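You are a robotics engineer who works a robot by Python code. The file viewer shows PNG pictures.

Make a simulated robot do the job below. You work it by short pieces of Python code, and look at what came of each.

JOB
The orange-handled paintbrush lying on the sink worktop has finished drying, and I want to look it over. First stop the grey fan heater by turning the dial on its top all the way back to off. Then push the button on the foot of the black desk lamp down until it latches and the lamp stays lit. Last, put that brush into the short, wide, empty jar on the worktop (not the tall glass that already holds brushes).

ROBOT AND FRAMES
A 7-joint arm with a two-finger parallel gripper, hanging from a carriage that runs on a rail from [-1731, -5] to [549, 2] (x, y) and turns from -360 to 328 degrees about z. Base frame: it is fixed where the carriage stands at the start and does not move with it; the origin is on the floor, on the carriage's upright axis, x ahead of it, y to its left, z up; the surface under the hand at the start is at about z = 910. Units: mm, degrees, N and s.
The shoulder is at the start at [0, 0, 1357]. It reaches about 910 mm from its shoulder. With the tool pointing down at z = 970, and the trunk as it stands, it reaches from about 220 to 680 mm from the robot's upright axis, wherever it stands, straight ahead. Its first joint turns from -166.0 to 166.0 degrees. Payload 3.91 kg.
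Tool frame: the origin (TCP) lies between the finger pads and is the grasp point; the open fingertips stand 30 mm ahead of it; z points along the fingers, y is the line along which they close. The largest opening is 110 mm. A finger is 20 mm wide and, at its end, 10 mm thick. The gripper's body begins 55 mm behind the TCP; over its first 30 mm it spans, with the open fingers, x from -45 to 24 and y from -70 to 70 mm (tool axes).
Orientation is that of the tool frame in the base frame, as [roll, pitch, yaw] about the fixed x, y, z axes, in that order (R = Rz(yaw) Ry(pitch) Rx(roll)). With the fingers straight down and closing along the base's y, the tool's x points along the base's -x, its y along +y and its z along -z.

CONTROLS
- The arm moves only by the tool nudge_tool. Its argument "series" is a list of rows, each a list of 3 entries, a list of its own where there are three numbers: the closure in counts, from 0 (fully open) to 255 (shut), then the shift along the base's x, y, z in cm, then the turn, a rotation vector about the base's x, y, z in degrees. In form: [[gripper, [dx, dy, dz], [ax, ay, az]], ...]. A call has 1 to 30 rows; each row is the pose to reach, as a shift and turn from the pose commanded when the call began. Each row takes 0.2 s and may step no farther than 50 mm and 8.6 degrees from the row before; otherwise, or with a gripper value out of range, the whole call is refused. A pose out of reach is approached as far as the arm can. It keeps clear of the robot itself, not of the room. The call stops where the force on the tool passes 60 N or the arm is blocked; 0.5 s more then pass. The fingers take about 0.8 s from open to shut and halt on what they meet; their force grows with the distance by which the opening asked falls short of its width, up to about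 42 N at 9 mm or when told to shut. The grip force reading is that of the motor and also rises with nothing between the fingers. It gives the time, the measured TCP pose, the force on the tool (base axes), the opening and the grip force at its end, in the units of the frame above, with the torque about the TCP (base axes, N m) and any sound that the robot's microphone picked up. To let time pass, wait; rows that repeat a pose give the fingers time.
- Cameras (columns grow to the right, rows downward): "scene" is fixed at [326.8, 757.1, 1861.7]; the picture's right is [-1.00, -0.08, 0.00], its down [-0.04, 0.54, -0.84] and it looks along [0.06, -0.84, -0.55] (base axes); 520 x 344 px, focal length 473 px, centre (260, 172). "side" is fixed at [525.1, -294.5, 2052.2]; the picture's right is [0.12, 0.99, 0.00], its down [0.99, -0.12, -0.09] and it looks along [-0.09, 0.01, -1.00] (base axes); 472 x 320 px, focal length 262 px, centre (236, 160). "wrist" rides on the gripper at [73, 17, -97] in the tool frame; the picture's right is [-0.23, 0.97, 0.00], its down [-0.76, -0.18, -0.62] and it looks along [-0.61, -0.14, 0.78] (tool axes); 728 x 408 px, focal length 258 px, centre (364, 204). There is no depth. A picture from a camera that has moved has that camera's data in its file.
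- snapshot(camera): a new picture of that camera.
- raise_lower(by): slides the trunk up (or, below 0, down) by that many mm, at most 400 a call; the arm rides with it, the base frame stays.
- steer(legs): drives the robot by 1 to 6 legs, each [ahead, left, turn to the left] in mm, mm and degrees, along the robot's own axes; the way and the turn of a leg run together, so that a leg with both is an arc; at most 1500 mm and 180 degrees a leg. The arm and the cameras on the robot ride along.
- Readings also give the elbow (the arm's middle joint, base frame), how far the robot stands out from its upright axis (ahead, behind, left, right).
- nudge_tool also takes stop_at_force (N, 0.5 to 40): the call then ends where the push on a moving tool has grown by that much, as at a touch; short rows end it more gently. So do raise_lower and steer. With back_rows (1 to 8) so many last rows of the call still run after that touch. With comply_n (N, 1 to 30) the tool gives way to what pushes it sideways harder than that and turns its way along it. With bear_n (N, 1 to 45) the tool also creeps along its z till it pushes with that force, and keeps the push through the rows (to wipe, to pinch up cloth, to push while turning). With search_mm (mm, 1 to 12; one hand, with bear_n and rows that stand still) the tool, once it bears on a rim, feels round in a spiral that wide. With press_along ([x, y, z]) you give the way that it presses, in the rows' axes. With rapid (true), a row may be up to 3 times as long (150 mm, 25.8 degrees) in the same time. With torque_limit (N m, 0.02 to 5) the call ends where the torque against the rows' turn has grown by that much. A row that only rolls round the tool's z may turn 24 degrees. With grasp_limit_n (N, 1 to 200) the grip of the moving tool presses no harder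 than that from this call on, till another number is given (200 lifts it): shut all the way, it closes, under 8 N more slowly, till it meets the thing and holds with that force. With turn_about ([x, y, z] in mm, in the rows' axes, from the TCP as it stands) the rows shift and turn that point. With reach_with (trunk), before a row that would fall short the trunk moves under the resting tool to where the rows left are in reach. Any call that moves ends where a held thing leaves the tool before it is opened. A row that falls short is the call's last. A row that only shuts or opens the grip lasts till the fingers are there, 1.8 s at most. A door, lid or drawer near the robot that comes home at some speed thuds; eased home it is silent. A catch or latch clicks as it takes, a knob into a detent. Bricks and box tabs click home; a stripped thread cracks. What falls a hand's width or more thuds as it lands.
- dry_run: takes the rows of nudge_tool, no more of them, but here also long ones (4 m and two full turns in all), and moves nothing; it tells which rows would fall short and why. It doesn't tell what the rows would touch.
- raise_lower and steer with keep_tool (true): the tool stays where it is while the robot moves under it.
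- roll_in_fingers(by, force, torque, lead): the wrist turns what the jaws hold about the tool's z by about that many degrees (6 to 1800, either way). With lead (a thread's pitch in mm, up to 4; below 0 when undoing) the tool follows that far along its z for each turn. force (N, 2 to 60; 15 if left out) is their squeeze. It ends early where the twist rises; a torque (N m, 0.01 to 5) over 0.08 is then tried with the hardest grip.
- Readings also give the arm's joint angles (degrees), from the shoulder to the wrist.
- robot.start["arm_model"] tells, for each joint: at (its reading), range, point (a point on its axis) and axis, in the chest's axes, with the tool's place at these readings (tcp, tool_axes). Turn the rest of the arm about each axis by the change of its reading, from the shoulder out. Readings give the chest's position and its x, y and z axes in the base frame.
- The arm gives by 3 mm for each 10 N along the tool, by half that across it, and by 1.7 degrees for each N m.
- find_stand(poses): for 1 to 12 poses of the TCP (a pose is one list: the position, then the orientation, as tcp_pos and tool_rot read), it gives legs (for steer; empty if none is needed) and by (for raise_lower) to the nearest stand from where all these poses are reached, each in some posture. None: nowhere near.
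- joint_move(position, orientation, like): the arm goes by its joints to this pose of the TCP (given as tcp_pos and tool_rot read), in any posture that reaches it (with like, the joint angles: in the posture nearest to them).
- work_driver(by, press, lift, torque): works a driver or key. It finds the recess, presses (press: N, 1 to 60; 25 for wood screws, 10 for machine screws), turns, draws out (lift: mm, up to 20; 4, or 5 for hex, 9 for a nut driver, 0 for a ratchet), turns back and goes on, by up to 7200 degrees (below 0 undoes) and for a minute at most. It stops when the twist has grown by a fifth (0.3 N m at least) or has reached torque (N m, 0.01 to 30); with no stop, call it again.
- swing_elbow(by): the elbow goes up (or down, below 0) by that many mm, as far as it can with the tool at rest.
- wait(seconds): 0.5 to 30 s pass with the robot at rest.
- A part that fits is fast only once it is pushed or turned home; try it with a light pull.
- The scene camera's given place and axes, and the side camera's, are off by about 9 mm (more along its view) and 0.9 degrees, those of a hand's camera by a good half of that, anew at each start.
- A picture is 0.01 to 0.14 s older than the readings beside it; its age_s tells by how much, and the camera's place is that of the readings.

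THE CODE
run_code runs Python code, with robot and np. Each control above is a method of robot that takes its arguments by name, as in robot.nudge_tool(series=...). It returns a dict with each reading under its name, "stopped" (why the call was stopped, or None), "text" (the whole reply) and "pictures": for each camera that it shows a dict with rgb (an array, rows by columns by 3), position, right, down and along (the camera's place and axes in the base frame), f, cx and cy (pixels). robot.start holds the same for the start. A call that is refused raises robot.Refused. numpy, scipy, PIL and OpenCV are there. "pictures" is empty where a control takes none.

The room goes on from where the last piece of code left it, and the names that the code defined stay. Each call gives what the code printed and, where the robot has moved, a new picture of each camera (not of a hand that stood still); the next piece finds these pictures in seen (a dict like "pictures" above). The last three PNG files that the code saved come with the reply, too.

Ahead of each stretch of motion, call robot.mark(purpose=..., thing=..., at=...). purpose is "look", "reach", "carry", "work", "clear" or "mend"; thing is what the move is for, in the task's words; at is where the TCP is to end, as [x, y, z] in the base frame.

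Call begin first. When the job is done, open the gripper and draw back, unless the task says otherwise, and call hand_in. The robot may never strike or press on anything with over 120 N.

Request:
begin()

```text
The code runs in /workdir/runs/start0.
clock: 0.0
tcp_pos: [353.6, -183.5, 1301.2]
tool_rot: [-180.0, 0.0, 179.9]
force: [-0.4, 0.2, 0.1]
ft_torque: [-0.01, -0.02, -0.03]
width: 109.7
grasp_force: 0.1
joint angles: [81.6, 87.9, -63.9, 117.8, 100.9, -113.9, 38.0]
elbow: [88.4, -349.6, 1359.1]
trunk travel left (down, up): [-439.0, 141.0]
robot x, y, heading: [-0.0, -0.1, 0.1]
stands out: [408.0, 94.0, 94.0, 421.0]
chest position: [-1.1, 1.0, 1356.8]
chest axes: [[1.0, 0.0, 0.0], [0.0, 1.0, 0.0], [0.0, 0.0, 1.0]]
at 0 s; pictures: scene, wrist, side
```

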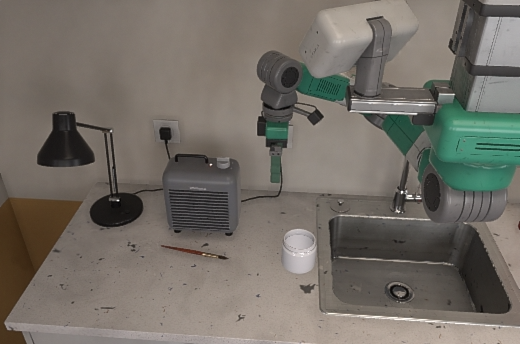

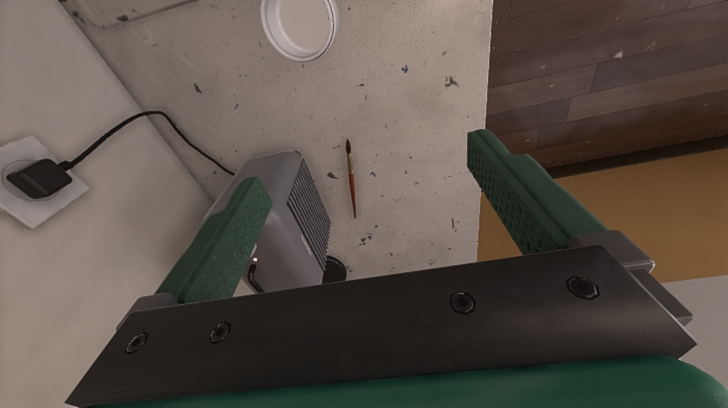

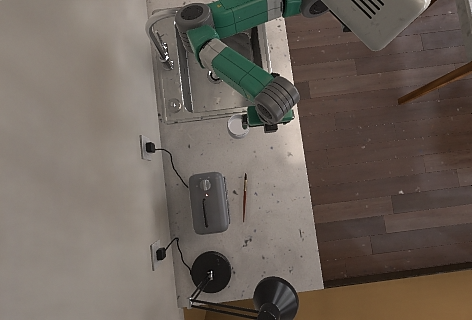

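```python
from PIL import Image
import json
S=robot.start
print({k:v for k,v in S.items() if k not in('pictures','text')})
P0=S['pictures']
for k,p in P0.items():
    print(k,{a:b for a,b in p.items() if a!='rgb'})
def crop(p,box,s,name):
    im=Image.fromarray(np.asarray(p['rgb']).astype(np.uint8)).crop(box)
    im=im.resize((im.width*s,im.height*s),Image.BICUBIC); im.save(name)
crop(P0['scene'],(20,90,340,290),4,'a.png')
crop(P0['side'],(150,100,330,320),5,'b.png')
crop(P0['wrist'],(180,0,480,300),3,'c.png')
```

```text
{'stopped': None, 'clock': 0.0, 'tcp_pos': [353.6, -183.5, 1301.2], 'tool_rot': [-180.0, 0.0, 179.9], 'force': [-0.4, 0.2, 0.1], 'ft_torque': [-0.01, -0.02, -0.03], 'width': 109.7, 'grasp_force': 0.1, 'joint angles': [81.6, 87.9, -63.9, 117.8, 100.9, -113.9, 38.0], 'elbow': [88.4, -349.6, 1359.1], 'trunk travel left (down, up)': [-439.0, 141.0], 'robot x, y, heading': [-0.0, -0.1, 0.1], 'stands out': [408.0, 94.0, 94.0, 421.0], 'chest position': [-1.1, 1.0, 1356.8], 'chest axes': [[1.0, 0.0, 0.0], [0.0, 1.0, 0.0], [0.0, 0.0, 1.0]], 'arm_model': {'at': [81.64, 87.91, -63.9, 117.82, 100.9, -113.95, 38.02], 'range': [[-164.0, 164.0], [-66.0, 124.0], [-147.0, 147.0], [2.0, 147.0], [-164.0, 164.0], [-115.0, 115.0], [-172.0, 172.0]], 'point': [[0.0, 0.0, 102.8], [0.0, 0.0, 0.0], [15.5, -105.5, -3.9], [85.1, -347.3, 3.5], [184.9, -316.0, 54.7], [353.5, -184.2, 149.8], [353.5, -184.2, 79.8]], 'axis': [[0.0, 0.0, -1.0], [-0.9894, -0.1455, 0.0], [0.1454, -0.9887, -0.0365], [-0.4305, -0.0965, 0.8974], [0.72, 0.5629, 0.4059], [0.6159, -0.7879, 0.0], [0.0, -0.0001, -1.0]], 'slides': [False, False, False, False, False, False, False], 'tcp': [353.5, -184.2, -55.2], 'tool_axes': [[-1.0, 0.0002, 0.0], [0.0002, 1.0, -0.0001], [0.0, -0.0001, -1.0]]}}
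scene {'position': array([ 326.8,  757.1, 1861.7]), 'right': array([-0.9971, -0.0758,  0.    ]), 'down': array([-0.0413,  0.5436, -0.8384]), 'along': array([ 0.0635, -0.8359, -0.5451]), 'f': 472.6, 'cx': 260.0, 'cy': 172.0, 'age_s': 0.088}
wrist {'position': array([ 282.1, -168.5, 1398.1]), 'right': array([2.258e-01, 9.742e-01, 7.000e-04]), 'down': array([ 0.7616, -0.177 ,  0.6234]), 'along': array([ 0.6074, -0.1402, -0.7819]), 'f': 257.9, 'cx': 364.0, 'cy': 204.0, 'age_s': 0.109}
side {'position': array([ 525.1, -294.5, 2052.2]), 'right': array([0.1205, 0.9927, 0.    ]), 'down': array([ 0.9889, -0.12  , -0.0872]), 'along': array([-0.0866,  0.0105, -0.9962]), 'f': 262.0, 'cx': 236.0, 'cy': 160.0, 'age_s': 0.074}
at 0 s; pictures: a.png, b.png, c.png
```

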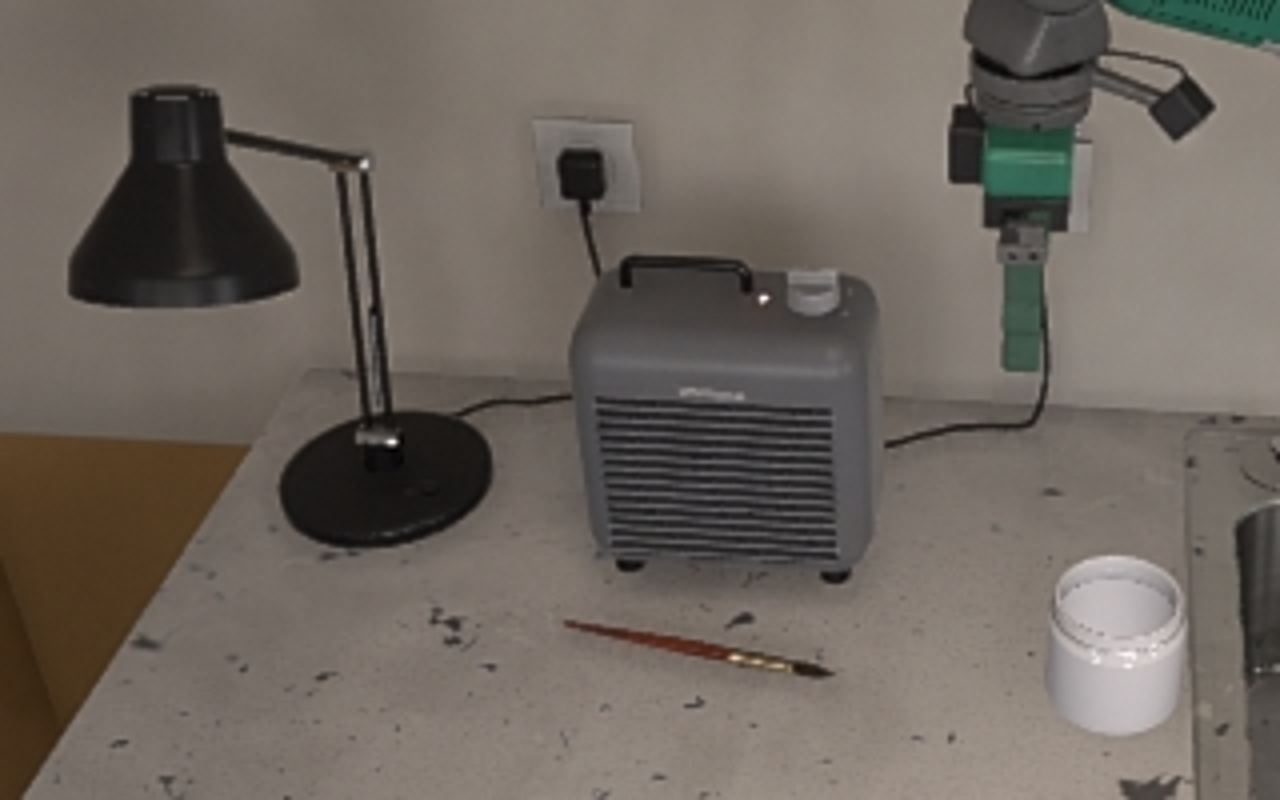

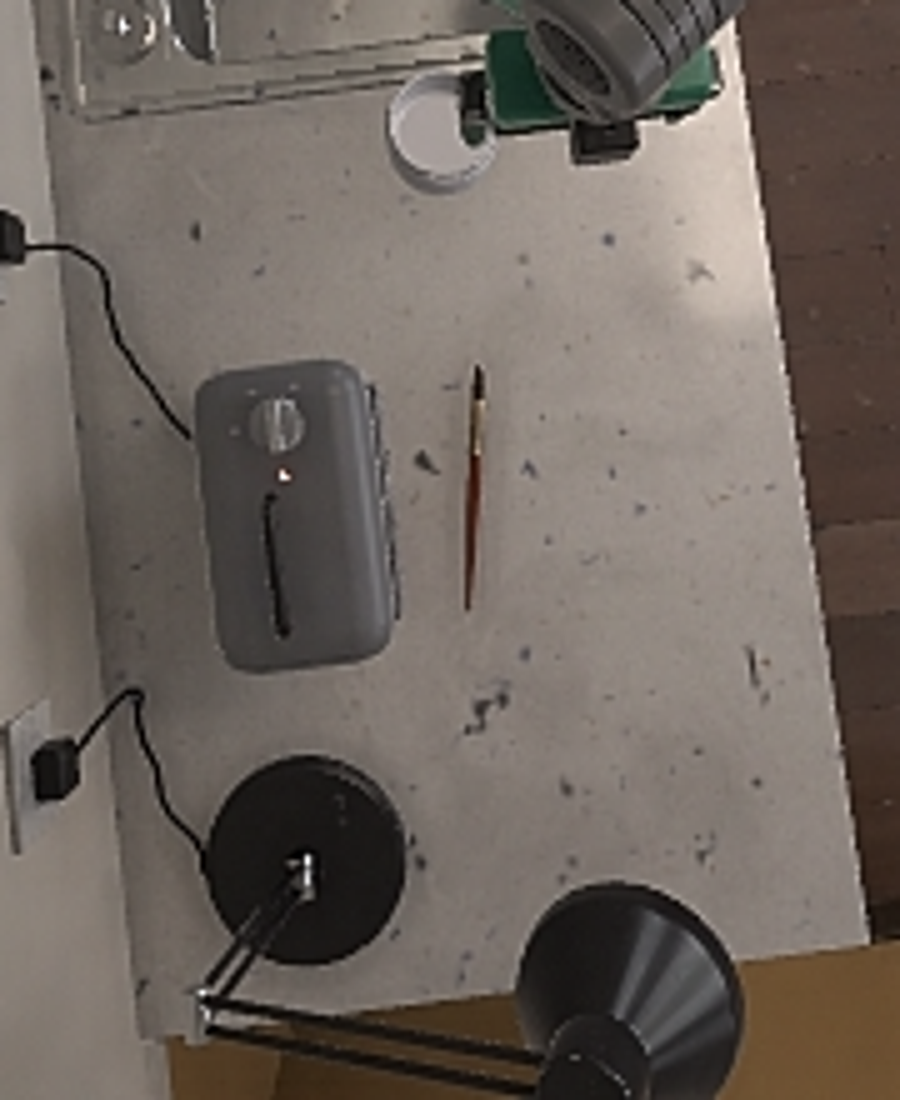

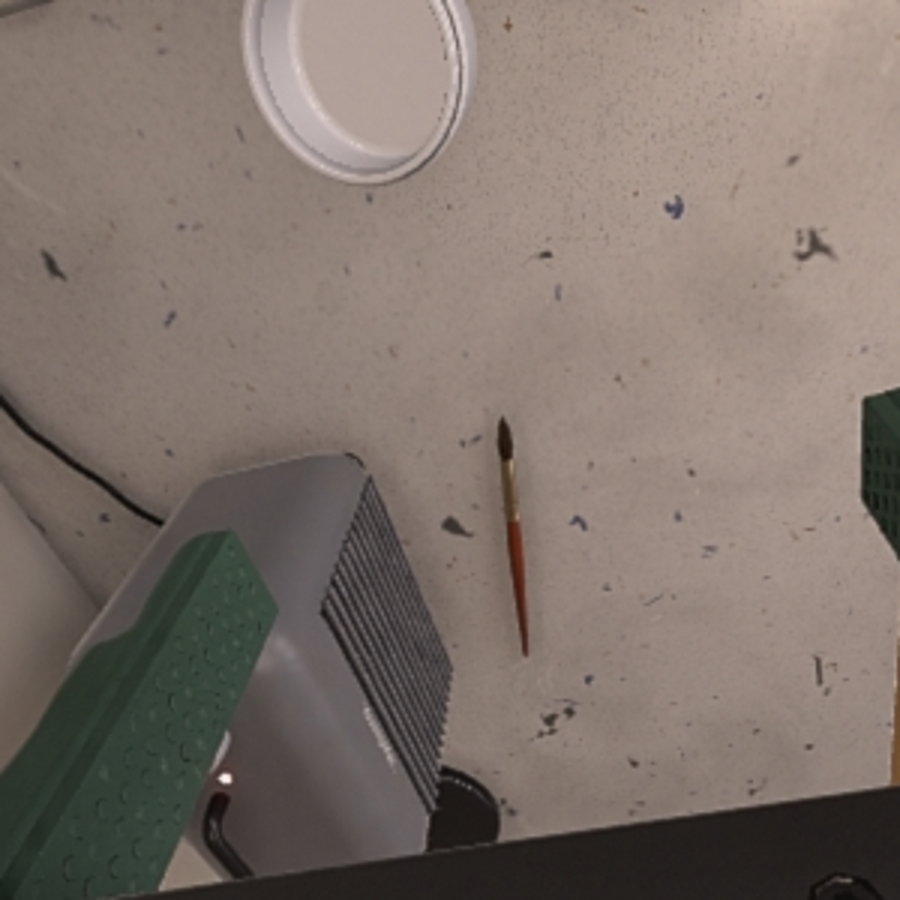

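```python
def ray(p,u,v):
    d=np.array(p['along'])+np.array(p['right'])*(u-p['cx'])/p['f']+np.array(p['down'])*(v-p['cy'])/p['f']
    return np.array(p['position'],float),d/np.linalg.norm(d)
def onz(p,u,v,z):
    o,d=ray(p,u,v); return o+d*(z-o[2])/d[2]
def tri(*obs):
    A=np.zeros((3,3));b=np.zeros(3);R=[]
    for p,u,v in obs:
        o,d=ray(p,u,v);M=np.eye(3)-np.outer(d,d);A+=M;b+=M@o;R.append((M,o))
    x=np.linalg.solve(A,b)
    return x.round(1),[round(float(np.linalg.norm(M@(x-o))),1) for M,o in R]
def proj(p,X):
    d=np.array(X,float)-p['position'];z=d@p['along']
    return np.array([p['cx']+p['f']*(d@p['right'])/z,p['cy']+p['f']*(d@p['down'])/z])
def avg(cam,n=8):
    ps=[robot.snapshot(camera=cam)['pictures'][cam] for i in range(n)]
    p=dict(ps[0]);p['rgb']=np.mean([np.asarray(q['rgb'],float) for q in ps],0);return p
def crop(p,box,s,name,gam=1.0,gain=1.0):
    a=np.clip(np.asarray(p['rgb'],float)*gain/255,0,1)**gam*255
    im=Image.fromarray(a.astype(np.uint8)).crop(box)
    im=im.resize((im.width*s,im.height*s),Image.BICUBIC); im.save(name)
sc=avg('scene');sd=avg('side');wr=avg('wrist')
A=lambda x,y:(sc,20+x/4,90+y/4)
B=lambda x,y:(sd,150+x/5,100+y/5)
C=lambda x,y:(wr,180+x/3,y/3)
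print('tip',tri(A(834,674),B(478,365),C(503,417)))
print('end',tri(A(564,623),B(468,610),C(526,657)))
print('pilot',tri(A(763,298),B(284,475),C(225,778)))
print('blot',tri(A(741,620),B(426,462),C(455,526)))
print('blot2',tri(A(1051,492),B(196,232),C(52,265)))
print('dial',tri(A(813,275),B(279,424)))
print('button',tri(A(425,486),B(338,808)))
crop(sc,(195,145,255,185),18,'a.png')
crop(sd,(186,165,231,210),20,'b.png')
crop(sc,(80,180,160,235),14,'c.png',0.6)
```

```text
tip (array([ 491.6, -248.5,  903.9]), [3.8, 4.6, 3.0])
end (array([ 699.5, -283.6,  909.7]), [4.5, 5.0, 5.5])
pilot (array([ 556.7, -402.9, 1130.4]), [5.7, 3.1, 6.8])
blot (array([ 569.6, -305.3,  900.6]), [4.4, 4.7, 4.8])
blot2 (array([ 341. , -484.8,  898.7]), [6.1, 3.7, 7.6])
dial (array([ 520. , -397.9, 1149.1]), [1.1, 1.1])
button (array([ 842.8, -409.3,  928.5]), [3.0, 3.0])
at 0 s; pictures: a.png, b.png, c.png
```

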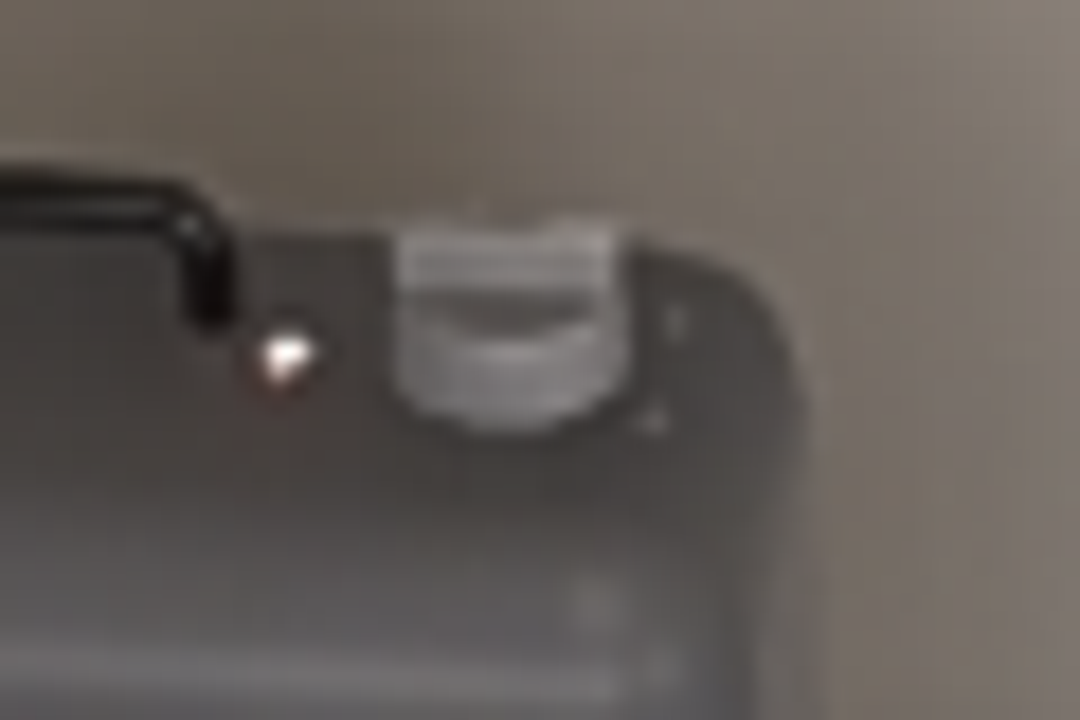

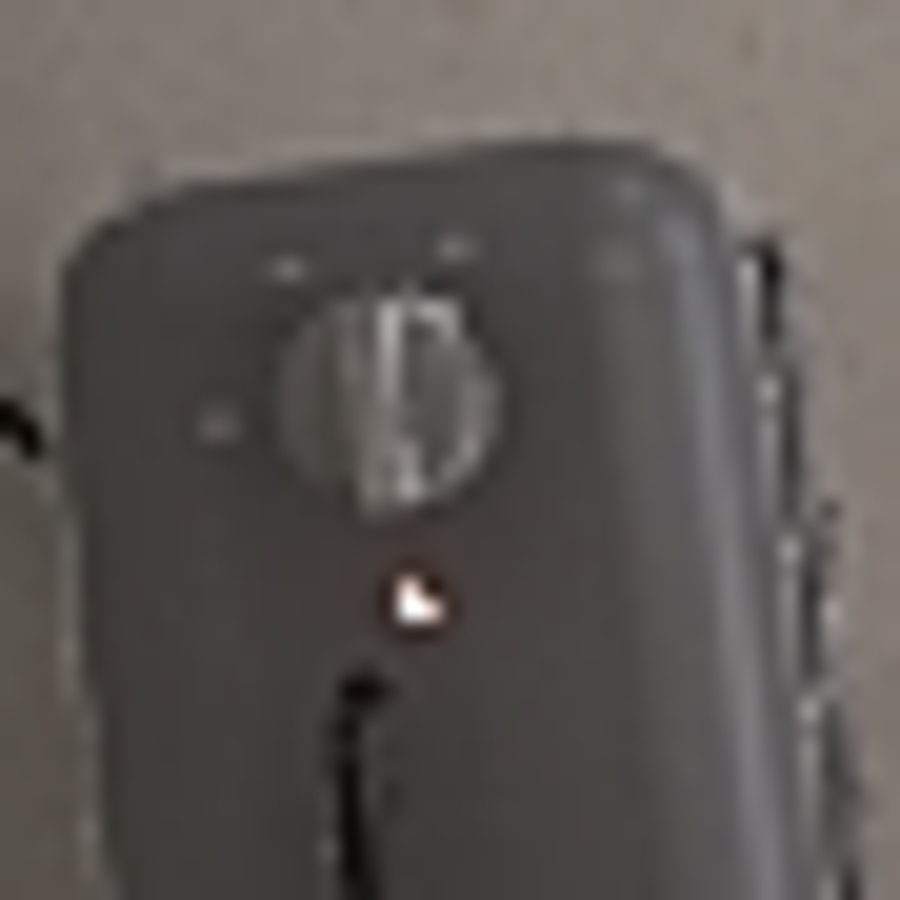

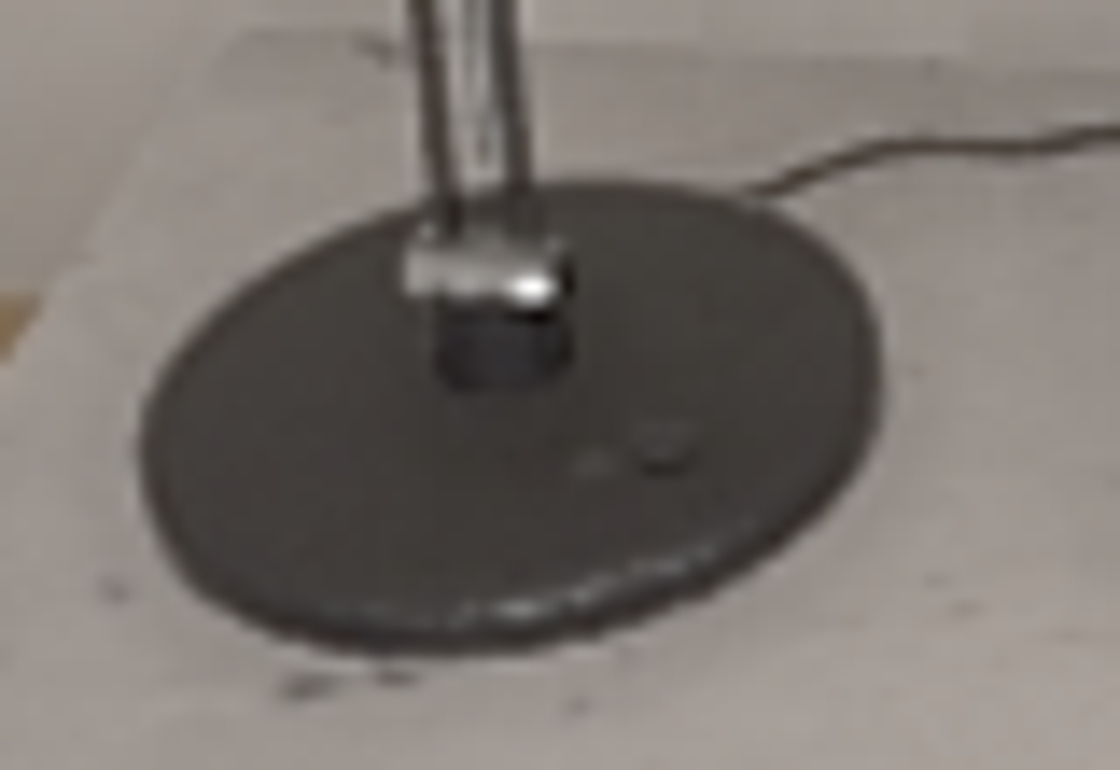

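```python
print('lamp pivot',tri(A(378,437),B(304,877)))
print('lamp elbow',tri(A(352,162),B(203,1012)))
print('lamp head top',tri(A(176,93),B(592,1085)))
print('handle1',tri(A(745,265),B(268,500)))
print('handle2',tri(A(628,260),B(279,630)))
print('jar rim c',tri(A(1119,597),B(441,126)))
for z in (990,1000,1010):
    print(z,[onz(*A(*q),z).round(0) for q in [(1054,595),(1184,600),(1120,556),(1118,643)]])
print('jar bottom front',onz(*A(1113,735),908))
print('wall',onz(*B(70,300),910),onz(*B(130,950),910))
print('shade', [onz(*B(*q),1230).round() for q in [(630,882),(518,990),(745,1000)]], [onz(*A(*q),1230).round() for q in [(70,285),(299,285),(180,306)]])
import cv2
def rect(p,z,x0,x1,y0,y1,s):
    xs=np.arange(x0,x1,1/s);ys=np.arange(y1,y0,-1/s)
    X,Y=np.meshgrid(xs,ys);D=np.stack([X,Y,np.full_like(X,z)],-1)-p['position']
    zz=D@p['along'];u=p['cx']+p['f']*(D@p['right'])/zz-.5;v=p['cy']+p['f']*(D@p['down'])/zz-.5
    u[zz<0]=-10
    return cv2.remap(np.asarray(p['rgb'],np.float32),u.astype(np.float32),v.astype(np.float32),cv2.INTER_CUBIC).clip(0,255).astype(np.uint8)
crop(sc,(270,220,330,280),14,'a.png')
crop(wr,(200,100,560,280),4,'b.png')
crop(sd,(186,245,236,295),16,'c.png',0.6)
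r=robot.dry_run(series=[[150,[16.6,-21.5,-7],[0,0,0]],[150,[16.6,-21.5,-13],[0,0,0]],[150,[16.6,-21.5,-13],[0,0,90]],[150,[16.6,-21.5,-13],[0,0,170]]]);print(r['text'])
```

```text
lamp pivot (array([ 887.5, -440.4,  951.7]), [3.4, 3.4])
lamp elbow (array([ 885.5, -483.7, 1180.6]), [1.3, 1.3])
lamp head top (array([ 879.6, -252. , 1349.9]), [5.2, 5.2])
handle1 (array([ 571.3, -411.2, 1147.2]), [1.9, 1.9])
handle2 (array([ 659. , -413.6, 1145.9]), [1.6, 1.6])
jar rim c (array([ 290.7, -256.5,  981.8]), [1.4, 1.4])
990 [array([ 337., -245.,  990.]), array([ 247., -247.,  990.]), array([ 292., -291.,  990.]), array([ 293., -200.,  990.])]
1000 [array([ 337., -234., 1000.]), array([ 248., -235., 1000.]), array([ 292., -279., 1000.]), array([ 293., -189., 1000.])]
1010 [array([ 337., -222., 1010.]), array([ 249., -224., 1010.]), array([ 293., -267., 1010.]), array([ 294., -178., 1010.])]
jar bottom front [ 292.50552008 -195.80162868  908.        ]
wall [ 387.84050767 -595.24538008  910.        ] [ 938.7885132  -598.19289389  910.        ]
shade [array([ 820., -208., 1230.]), array([ 874., -283., 1230.]), array([ 896., -149., 1230.])] [array([ 968., -219., 1230.]), array([ 823., -230., 1230.]), array([ 888., -200., 1230.])]
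would fall short: row 4 (row 4: joint 7 at its end (1 is at the shoulder); short by 0.0 mm and 7.0 degrees; another posture of the arm reaches the last pose; with reach_with the robot looks for a place from which the rows are in reach)
at 0 s; pictures: scene, wrist, side, a.png, b.png, c.png
```

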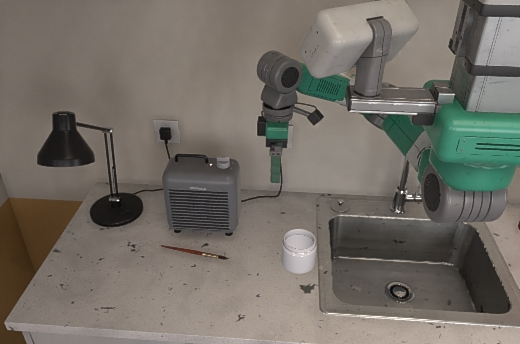

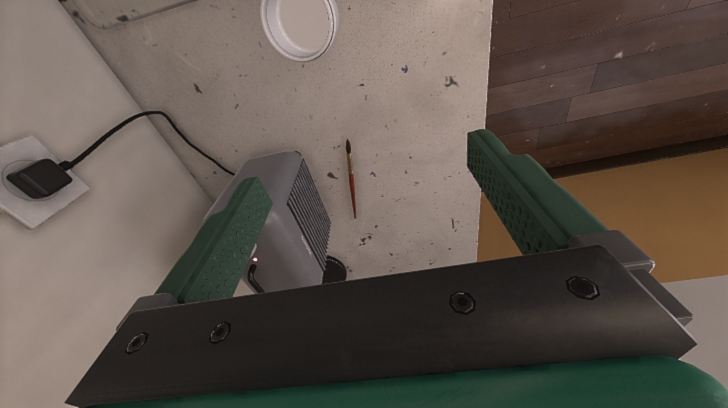

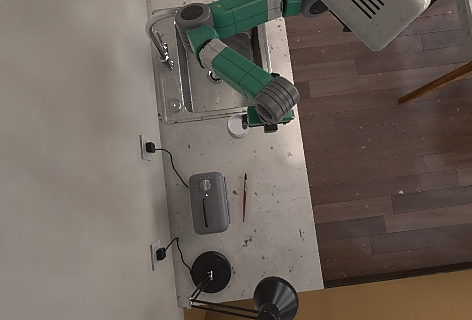

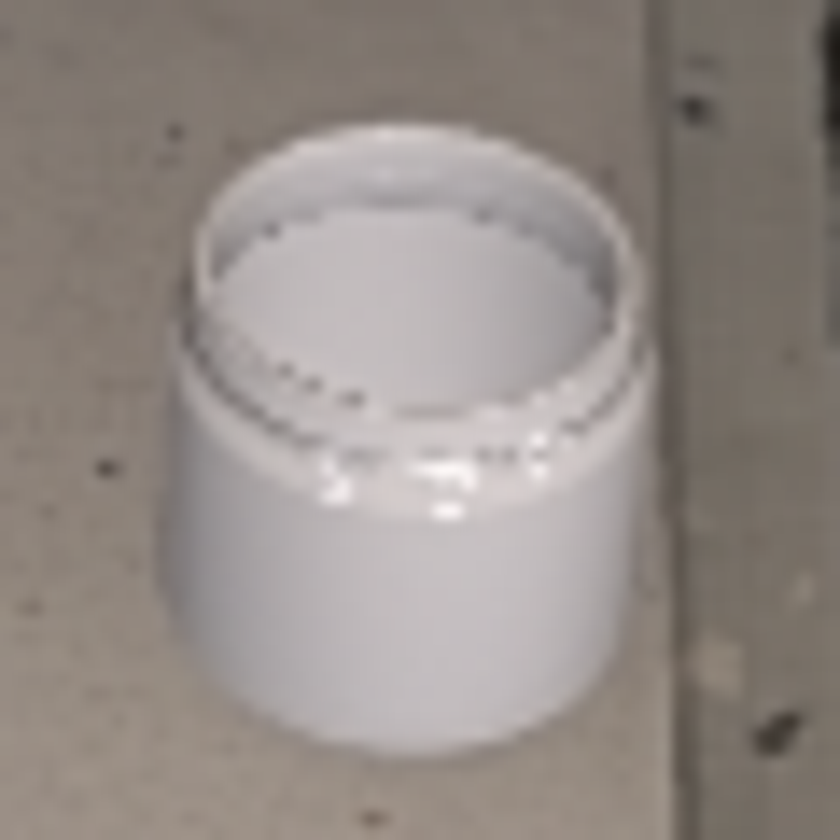

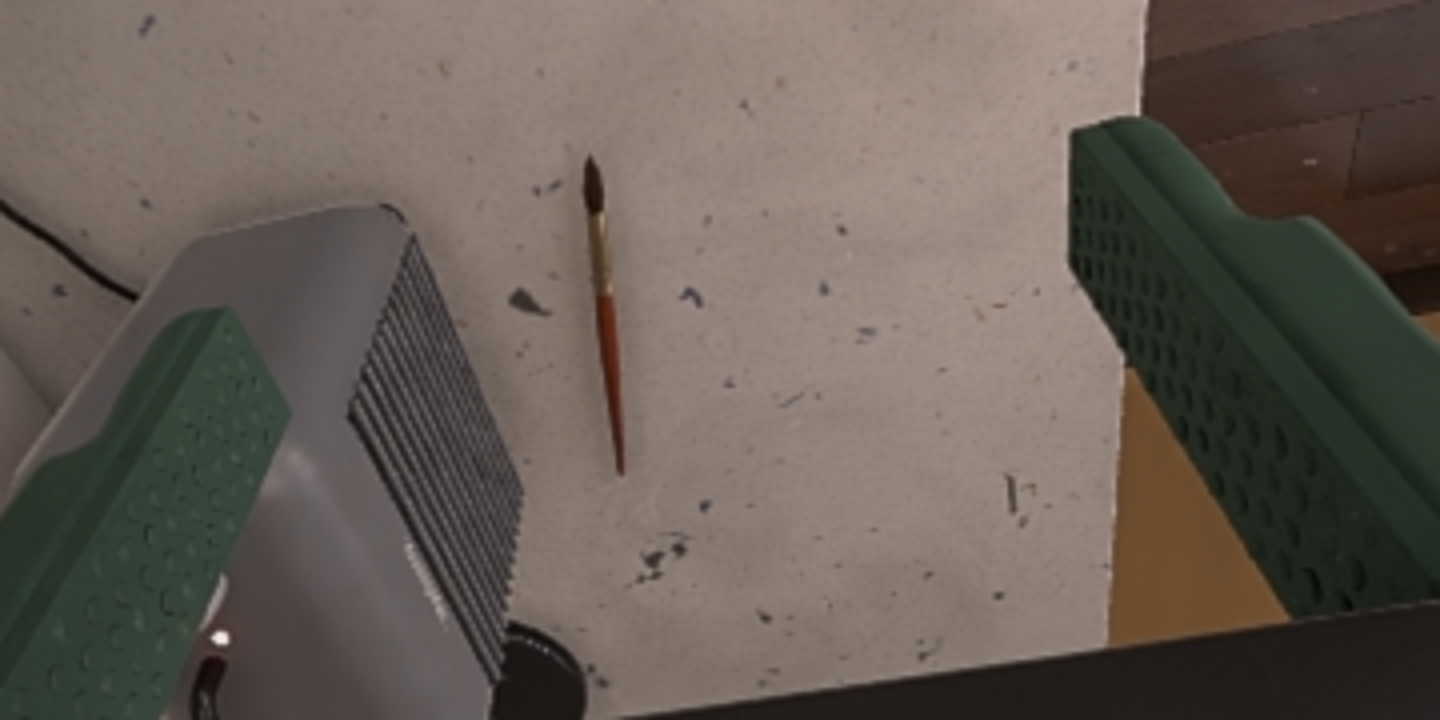

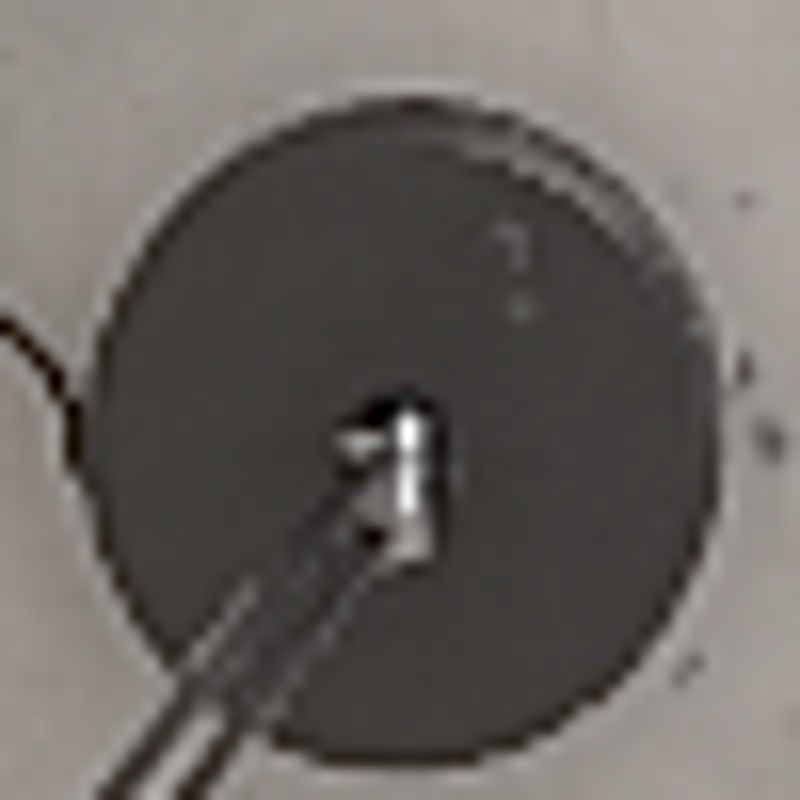

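```python
from scipy.spatial.transform import Rotation as Rot, Slerp
from scipy.interpolate import CubicSpline, PchipInterpolator
st=dict(S)
def Rof(r): return Rot.from_euler('xyz',r['tool_rot'],degrees=True)
def cnt(w): return int(round(np.clip(255*(1-w/110),0,255)))
gcur=0
def show(r):
    print({k:r[k] for k in r if k not in('pictures','text','chest axes','stands out','arm_model')})
def rows_to(pts,R1=None,g=None,step=38,astep=7,rot_end=1.0,rot_start=0.0,n=None):
    p0=np.array(st['tcp_pos']);P=np.array([p0]+[np.array(p,float) for p in pts])
    # bezier through control points
    from math import comb
    t=np.linspace(0,1,400);m=len(P)-1
    Cv=sum(comb(m,i)*(t**i*(1-t)**(m-i))[:,None]*P[i] for i in range(m+1))
    s=np.r_[0,np.cumsum(np.linalg.norm(np.diff(Cv,axis=0),axis=1))];L=s[-1]
    rv=np.zeros(3) if R1 is None else (R1*Rof(st).inv()).as_rotvec(degrees=True)
    if n is None: n=int(max(3,np.ceil(1.3*L/step),np.ceil(1.3*np.linalg.norm(rv)/astep/(rot_end-rot_start))))
    g1=gcur if g is None else g
    rows=[]
    for i in range(1,n+1):
        u=i/n;e=0.5*u+0.5*(0.5-0.5*np.cos(np.pi*u))
        p=np.array([np.interp(e*L,s,Cv[:,k]) for k in range(3)])
        er=np.clip((e-rot_start)/(rot_end-rot_start),0,1)
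        rows.append([int(round(gcur+(g1-gcur)*min(1,u*1.4))),((p-p0)/10).round(3).tolist(),(rv*er).round(3).tolist()])
    return rows
def run(rows,**kw):
    global st,gcur
    r=robot.nudge_tool(series=rows,**kw);st=r;gcur=rows[-1][0];show(r);return r
def Rdown(yaw): return Rot.from_euler('xyz',[180,0,180+yaw],degrees=True)
W=[(wr,dict(S))]
robot.mark(purpose='reach',thing='dial on the fan heater',at=[518,-400,1215])
run(rows_to([[500,-376,1290],[518,-400,1215]],Rdown(0),cnt(62)))
w1=avg('wrist');W.append((w1,dict(st)));sc1=avg('scene');sd1=avg('side')
crop(w1,(270,60,470,220),6,'a.png')
crop(sc1,(170,90,280,190),9,'b.png')
```

```text
{'stopped': None, 'clock': 2.6, 'tcp_pos': [518.0, -400.0, 1214.7], 'tool_rot': [-180.0, 0.1, -180.0], 'force': [0.6, 0.3, 0.2], 'ft_torque': [0.0, 0.01, -0.01], 'width': 61.6, 'grasp_force': 0.1, 'joint angles': [64.6, 94.9, -87.5, 54.3, 92.6, -94.8, -10.1], 'elbow': [186.5, -302.8, 1391.8], "joints allow a turn about the tool's z of": [180.0, -160.0], 'trunk travel left (down, up)': [-439.0, 141.0], 'robot x, y, heading': [-0.0, -0.1, 0.1], 'chest position': [-1.1, 1.0, 1356.4]}
at 3 s; pictures: scene, wrist, side, a.png, b.png
```

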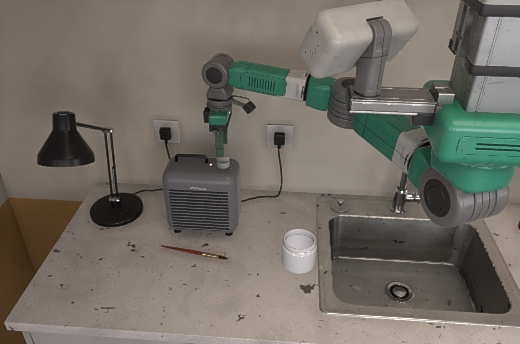

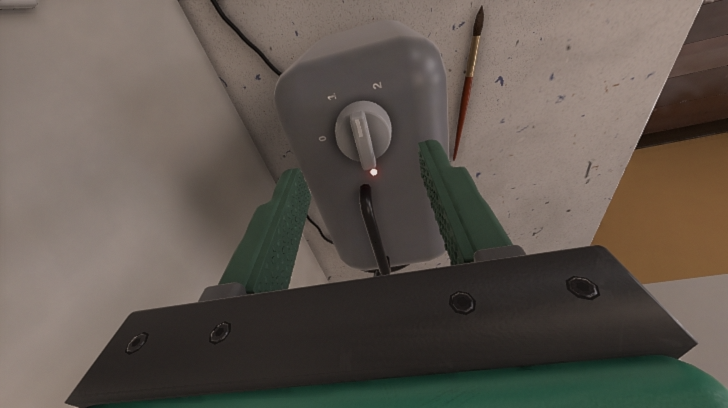

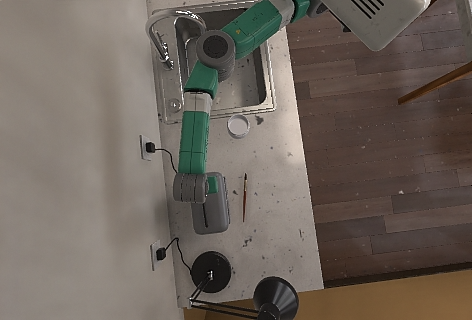

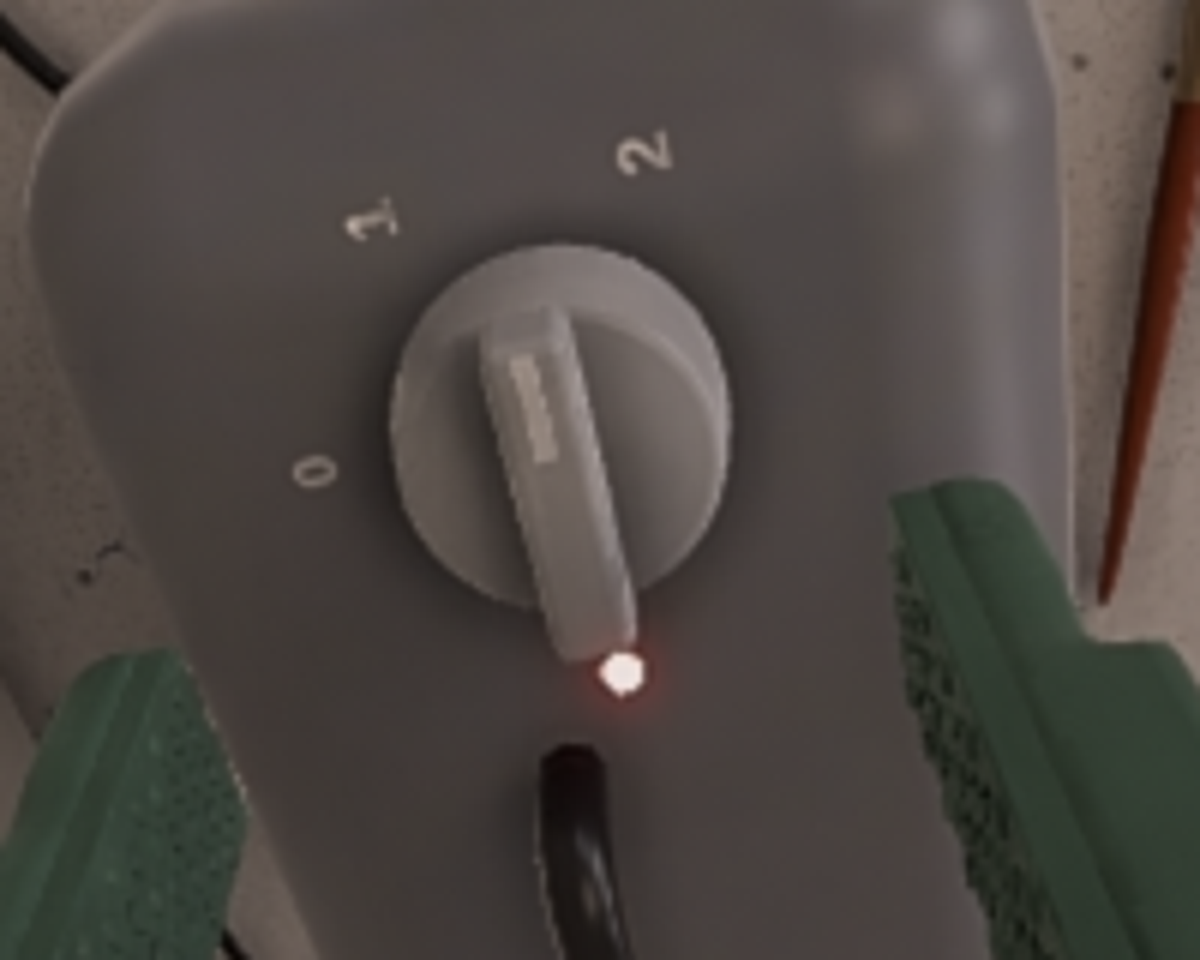

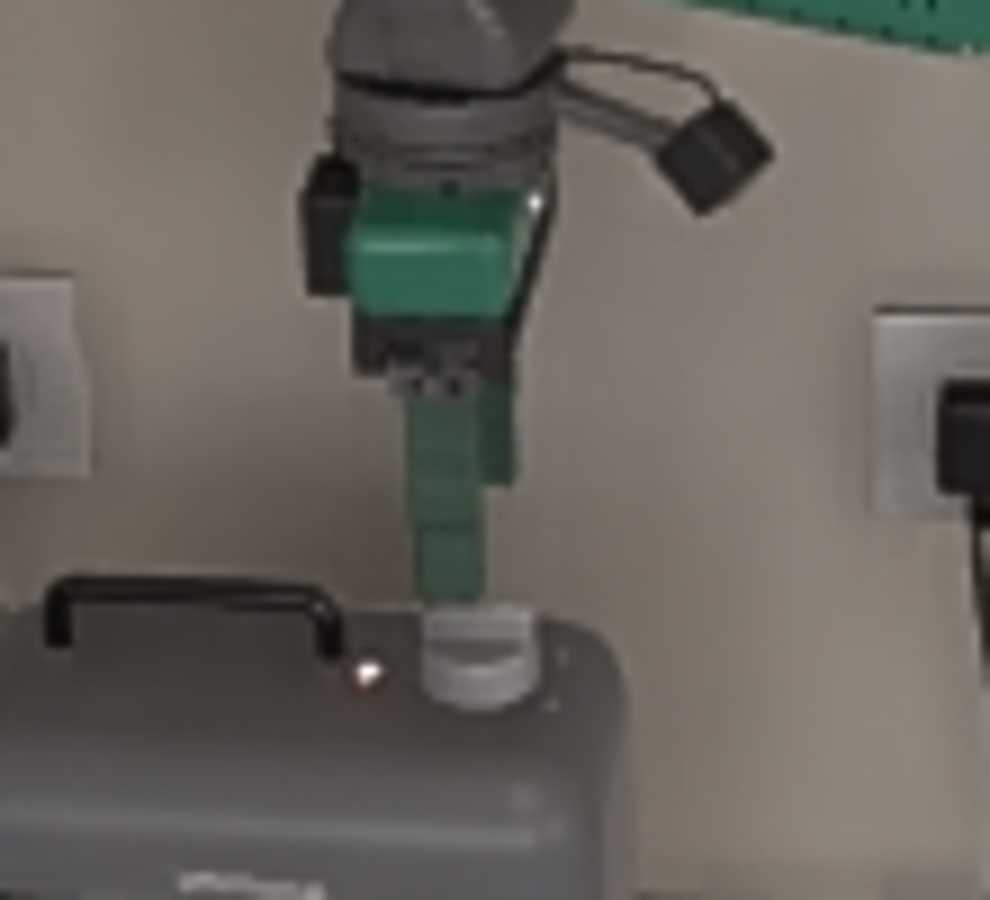

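```python
Z=910
ims=[rect(p,Z,250,900,-600,60,1) for p in (wr,w1,sc1,sd1)]
Image.fromarray(np.vstack([np.hstack(ims[:2]),np.hstack(ims[2:])])).save('a.png')
def toolpt(r,q): return np.array(r['tcp_pos'])+Rof(r).apply(q)
for p,r in W:
    w=r['width']/2
    print([proj(p,toolpt(r,[x,y,30])).round(1).tolist() for y in(-w,w) for x in (10,-10)])
    print(Rof(r).inv().apply(p['position']-np.array(r['tcp_pos'])))
crop(wr,(220,110,520,230),5,'b.png',0.7)
crop(w1,(220,110,520,230),5,'c.png',0.7)
```

```text
[[268.4, 168.8], [283.0, 196.3], [467.6, 126.7], [466.9, 160.7]]
[ 71.52607102  14.87518618 -96.9       ]
[[309.8, 160.8], [321.5, 189.3], [420.9, 137.2], [424.1, 169.3]]
[ 72.23006928  14.7        -97.42621358]
at 3 s; pictures: a.png, b.png, c.png
```

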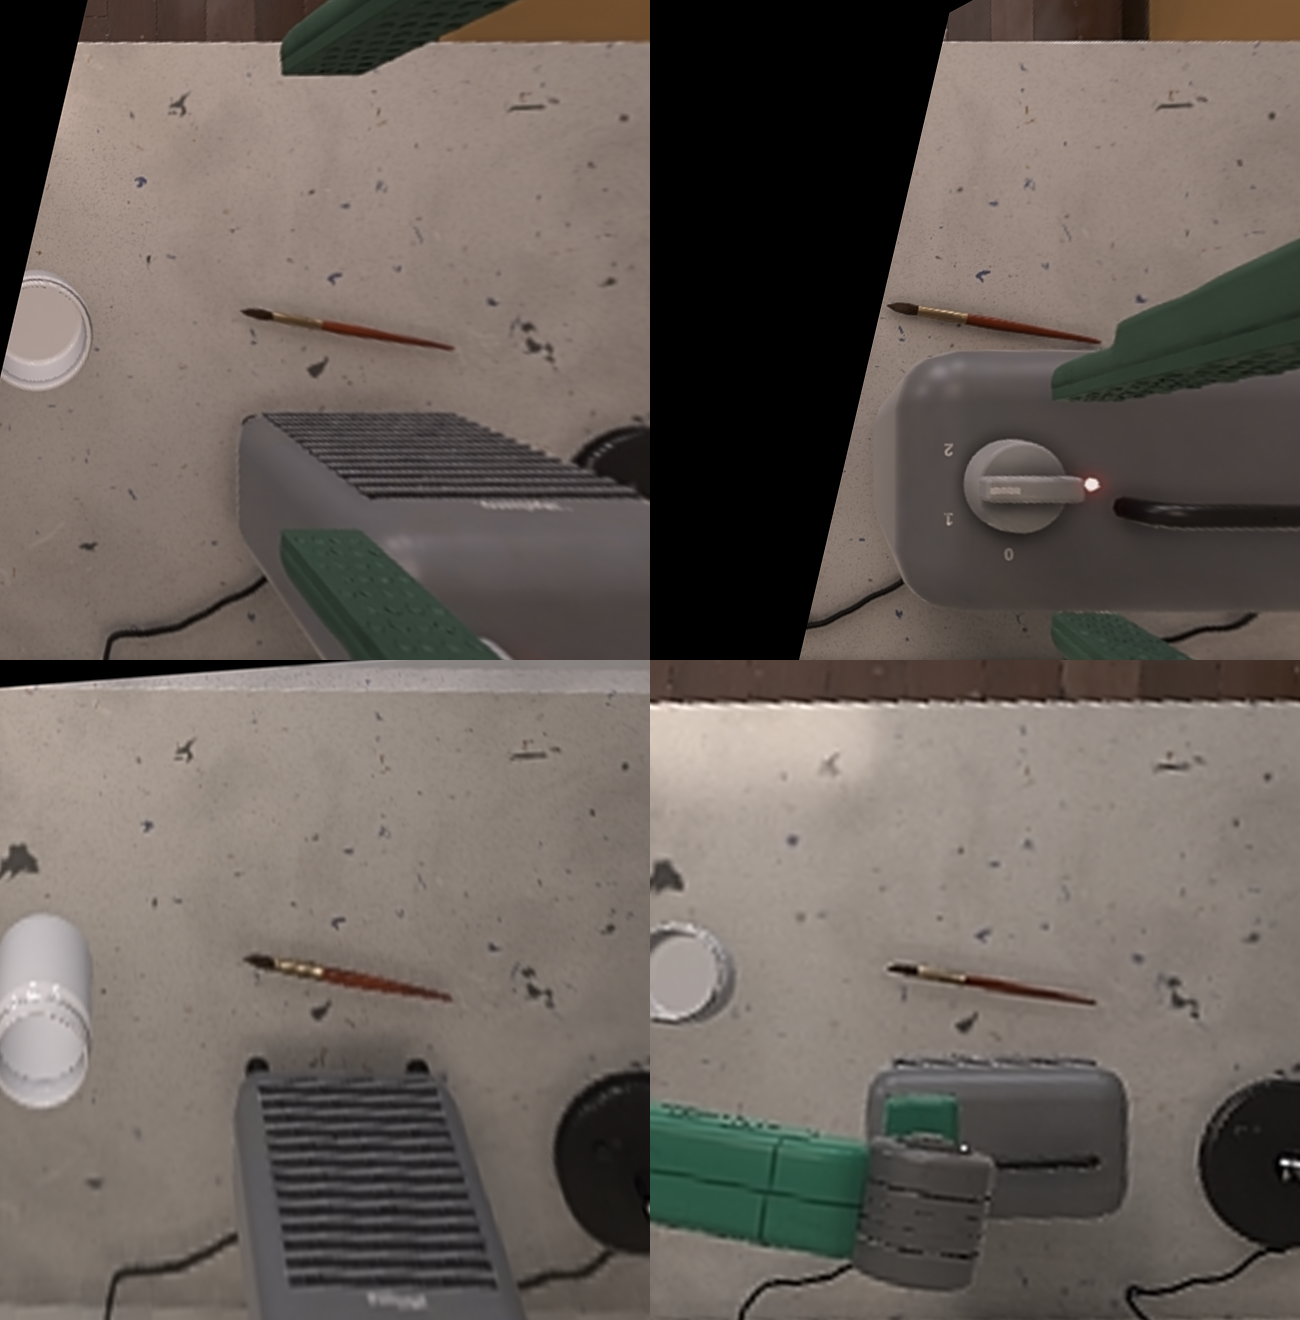

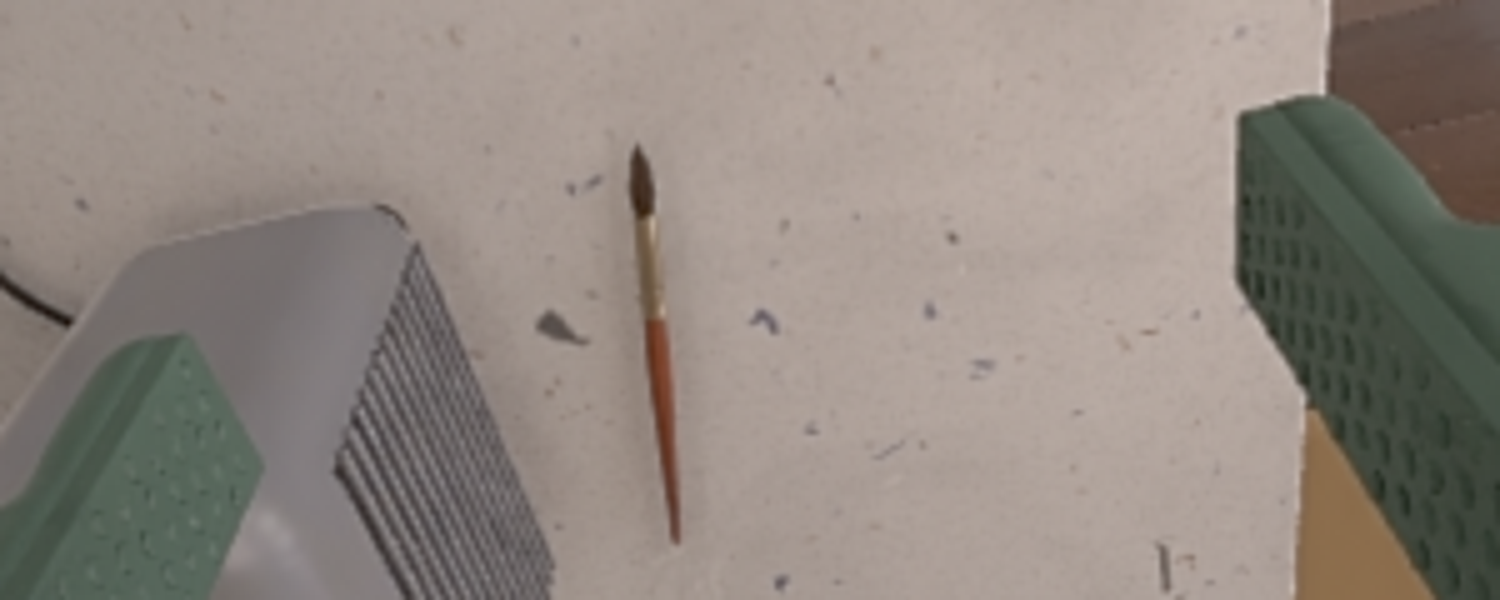

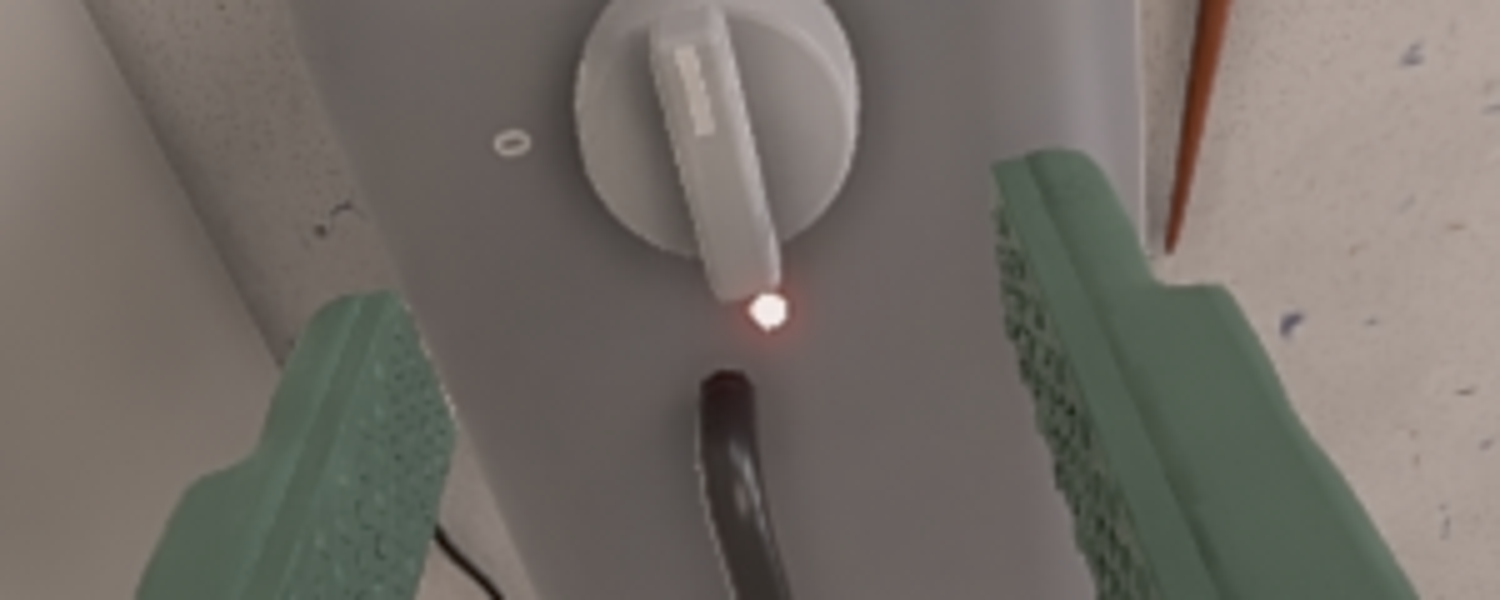

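```python
from scipy.optimize import least_squares
from scipy.ndimage import gaussian_filter
def hp(im,s0):
    g=im.astype(np.float32).mean(2);g=gaussian_filter(g,s0);return (g/ (gaussian_filter(g,14)+1)-1).astype(np.float32)
def match(pa,pb,x,y,z=910,h=18,sr=22,blur=2.5):
    a=hp(rect(pa,z,x-h,x+h,y-h,y+h,2),blur);b=hp(rect(pb,z,x-h-sr,x+h+sr,y-h-sr,y+h+sr,2),blur)
    m=cv2.matchTemplate(b,a,cv2.TM_CCOEFF_NORMED);_,mx,_,(i,j)=cv2.minMaxLoc(m)
    if not(0<i<m.shape[1]-1 and 0<j<m.shape[0]-1): return None,0
    di=0.5*(m[j,i-1]-m[j,i+1])/(m[j,i-1]-2*m[j,i]+m[j,i+1]);dj=0.5*(m[j-1,i]-m[j+1,i])/(m[j-1,i]-2*m[j,i]+m[j+1,i])
    return np.array([x+(i+di)/2-sr,y-(j+dj)/2+sr,z]),mx
feat=[(178,104),(140,182),(150,260),(527,105),(623,118),(381,187),(345,205),(312,192),(334,278),(491,301),(536,340),(608,282),(318,368),(89,546),(418,233),(374,68),(590,164),(252,614),(252,338),(397,269),(131,494),(381,118)]
feat=[(250+a,60-b) for a,b in feat]
# views: name -> (pic, kind, reading)
V={'w0':(wr,'w',W[0][1]),'w1':(w1,'w',W[1][1]),'sc':(sc1,'sc',None),'sd':(sd1,'sd',None)}
TP=[]
for x,y in feat:
    o={'w0':proj(wr,[x,y,910])};s=''
    for n in('w1','sc','sd'):
        q,m=match(wr,V[n][0],x,y,blur=2 if n=='w1' else 4)
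        if m>0.75: o[n]=proj(V[n][0],q);s+=f' {n}{(q[:2]-[x,y]).round(1)}{m:.2f}'
    print(x,y,s)
    if len(o)>1: TP.append(((x,y),o))
```

```text
428 -44  sc[ 6.2 14.4]0.99 sd[ 0.4 -0. ]0.94
390 -122  sc[ 6.7 15.7]0.99 sd[1.3 0.8]0.96
400 -200  sc[ 6.1 16.7]0.98 sd[2. 2.]0.89
777 -45  w1[-1.8  1.7]0.98 sc[ 2.2 11.7]0.98 sd[-4.1  0.6]0.95
873 -58  w1[-2.1  2.1]0.96 sc[ 1.2 11.4]0.98 sd[-6.3  1.1]0.98
631 -127  w1[-1.6  2.4]0.98 sc[ 3.3 14. ]0.98 sd[-1.8  1.4]0.97
595 -145  w1[-1.6  2.4]0.99 sc[ 3.2 14.5]0.98 sd[-1.1  1.5]0.98
562 -132  w1[-1.6  2.4]0.99 sc[ 4.  14.5]0.97 sd[-1.   1.3]0.96
584 -218  w1[-1.8  2.8]0.96 sc[ 3.4 15.5]0.99 sd[-0.9  2.8]0.96
741 -241  sc[ 0.8 14.6]0.99 sd[-4.1  3.8]0.96
786 -280  sc[ 0.2 14.6]0.97 sd[-4.9  4.7]0.96
858 -222  sc[-0.1 13. ]0.97 sd[-6.6  4. ]0.98
568 -308  sc[ 3.2 16.9]0.99 sd[-1.1  4.1]0.99
339 -486 
668 -173  w1[-1.6  2.5]0.96 sc[ 2.4 14. ]0.94 sd[-2.8  2. ]0.94
624 -8 
840 -104  w1[-1.3  2.1]0.94 sc[ 1.2 12.4]0.96 sd[-5.3  2.1]0.95
502 -554  w1[-3.5  5. ]0.90 sc[-8.  16.1]0.80
502 -278 
647 -209  w1[-2.   2.8]0.97 sc[ 2.6 15. ]0.97 sd[-2.9  2.4]0.96
381 -434  sc[ 5.7 21. ]0.92
631 -58  w1[-1.7  1.8]0.96 sc[ 3.5 13.1]0.98 sd[-1.4  0.6]0.91
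at 3 s; pictures: none, as the robot has not moved
```

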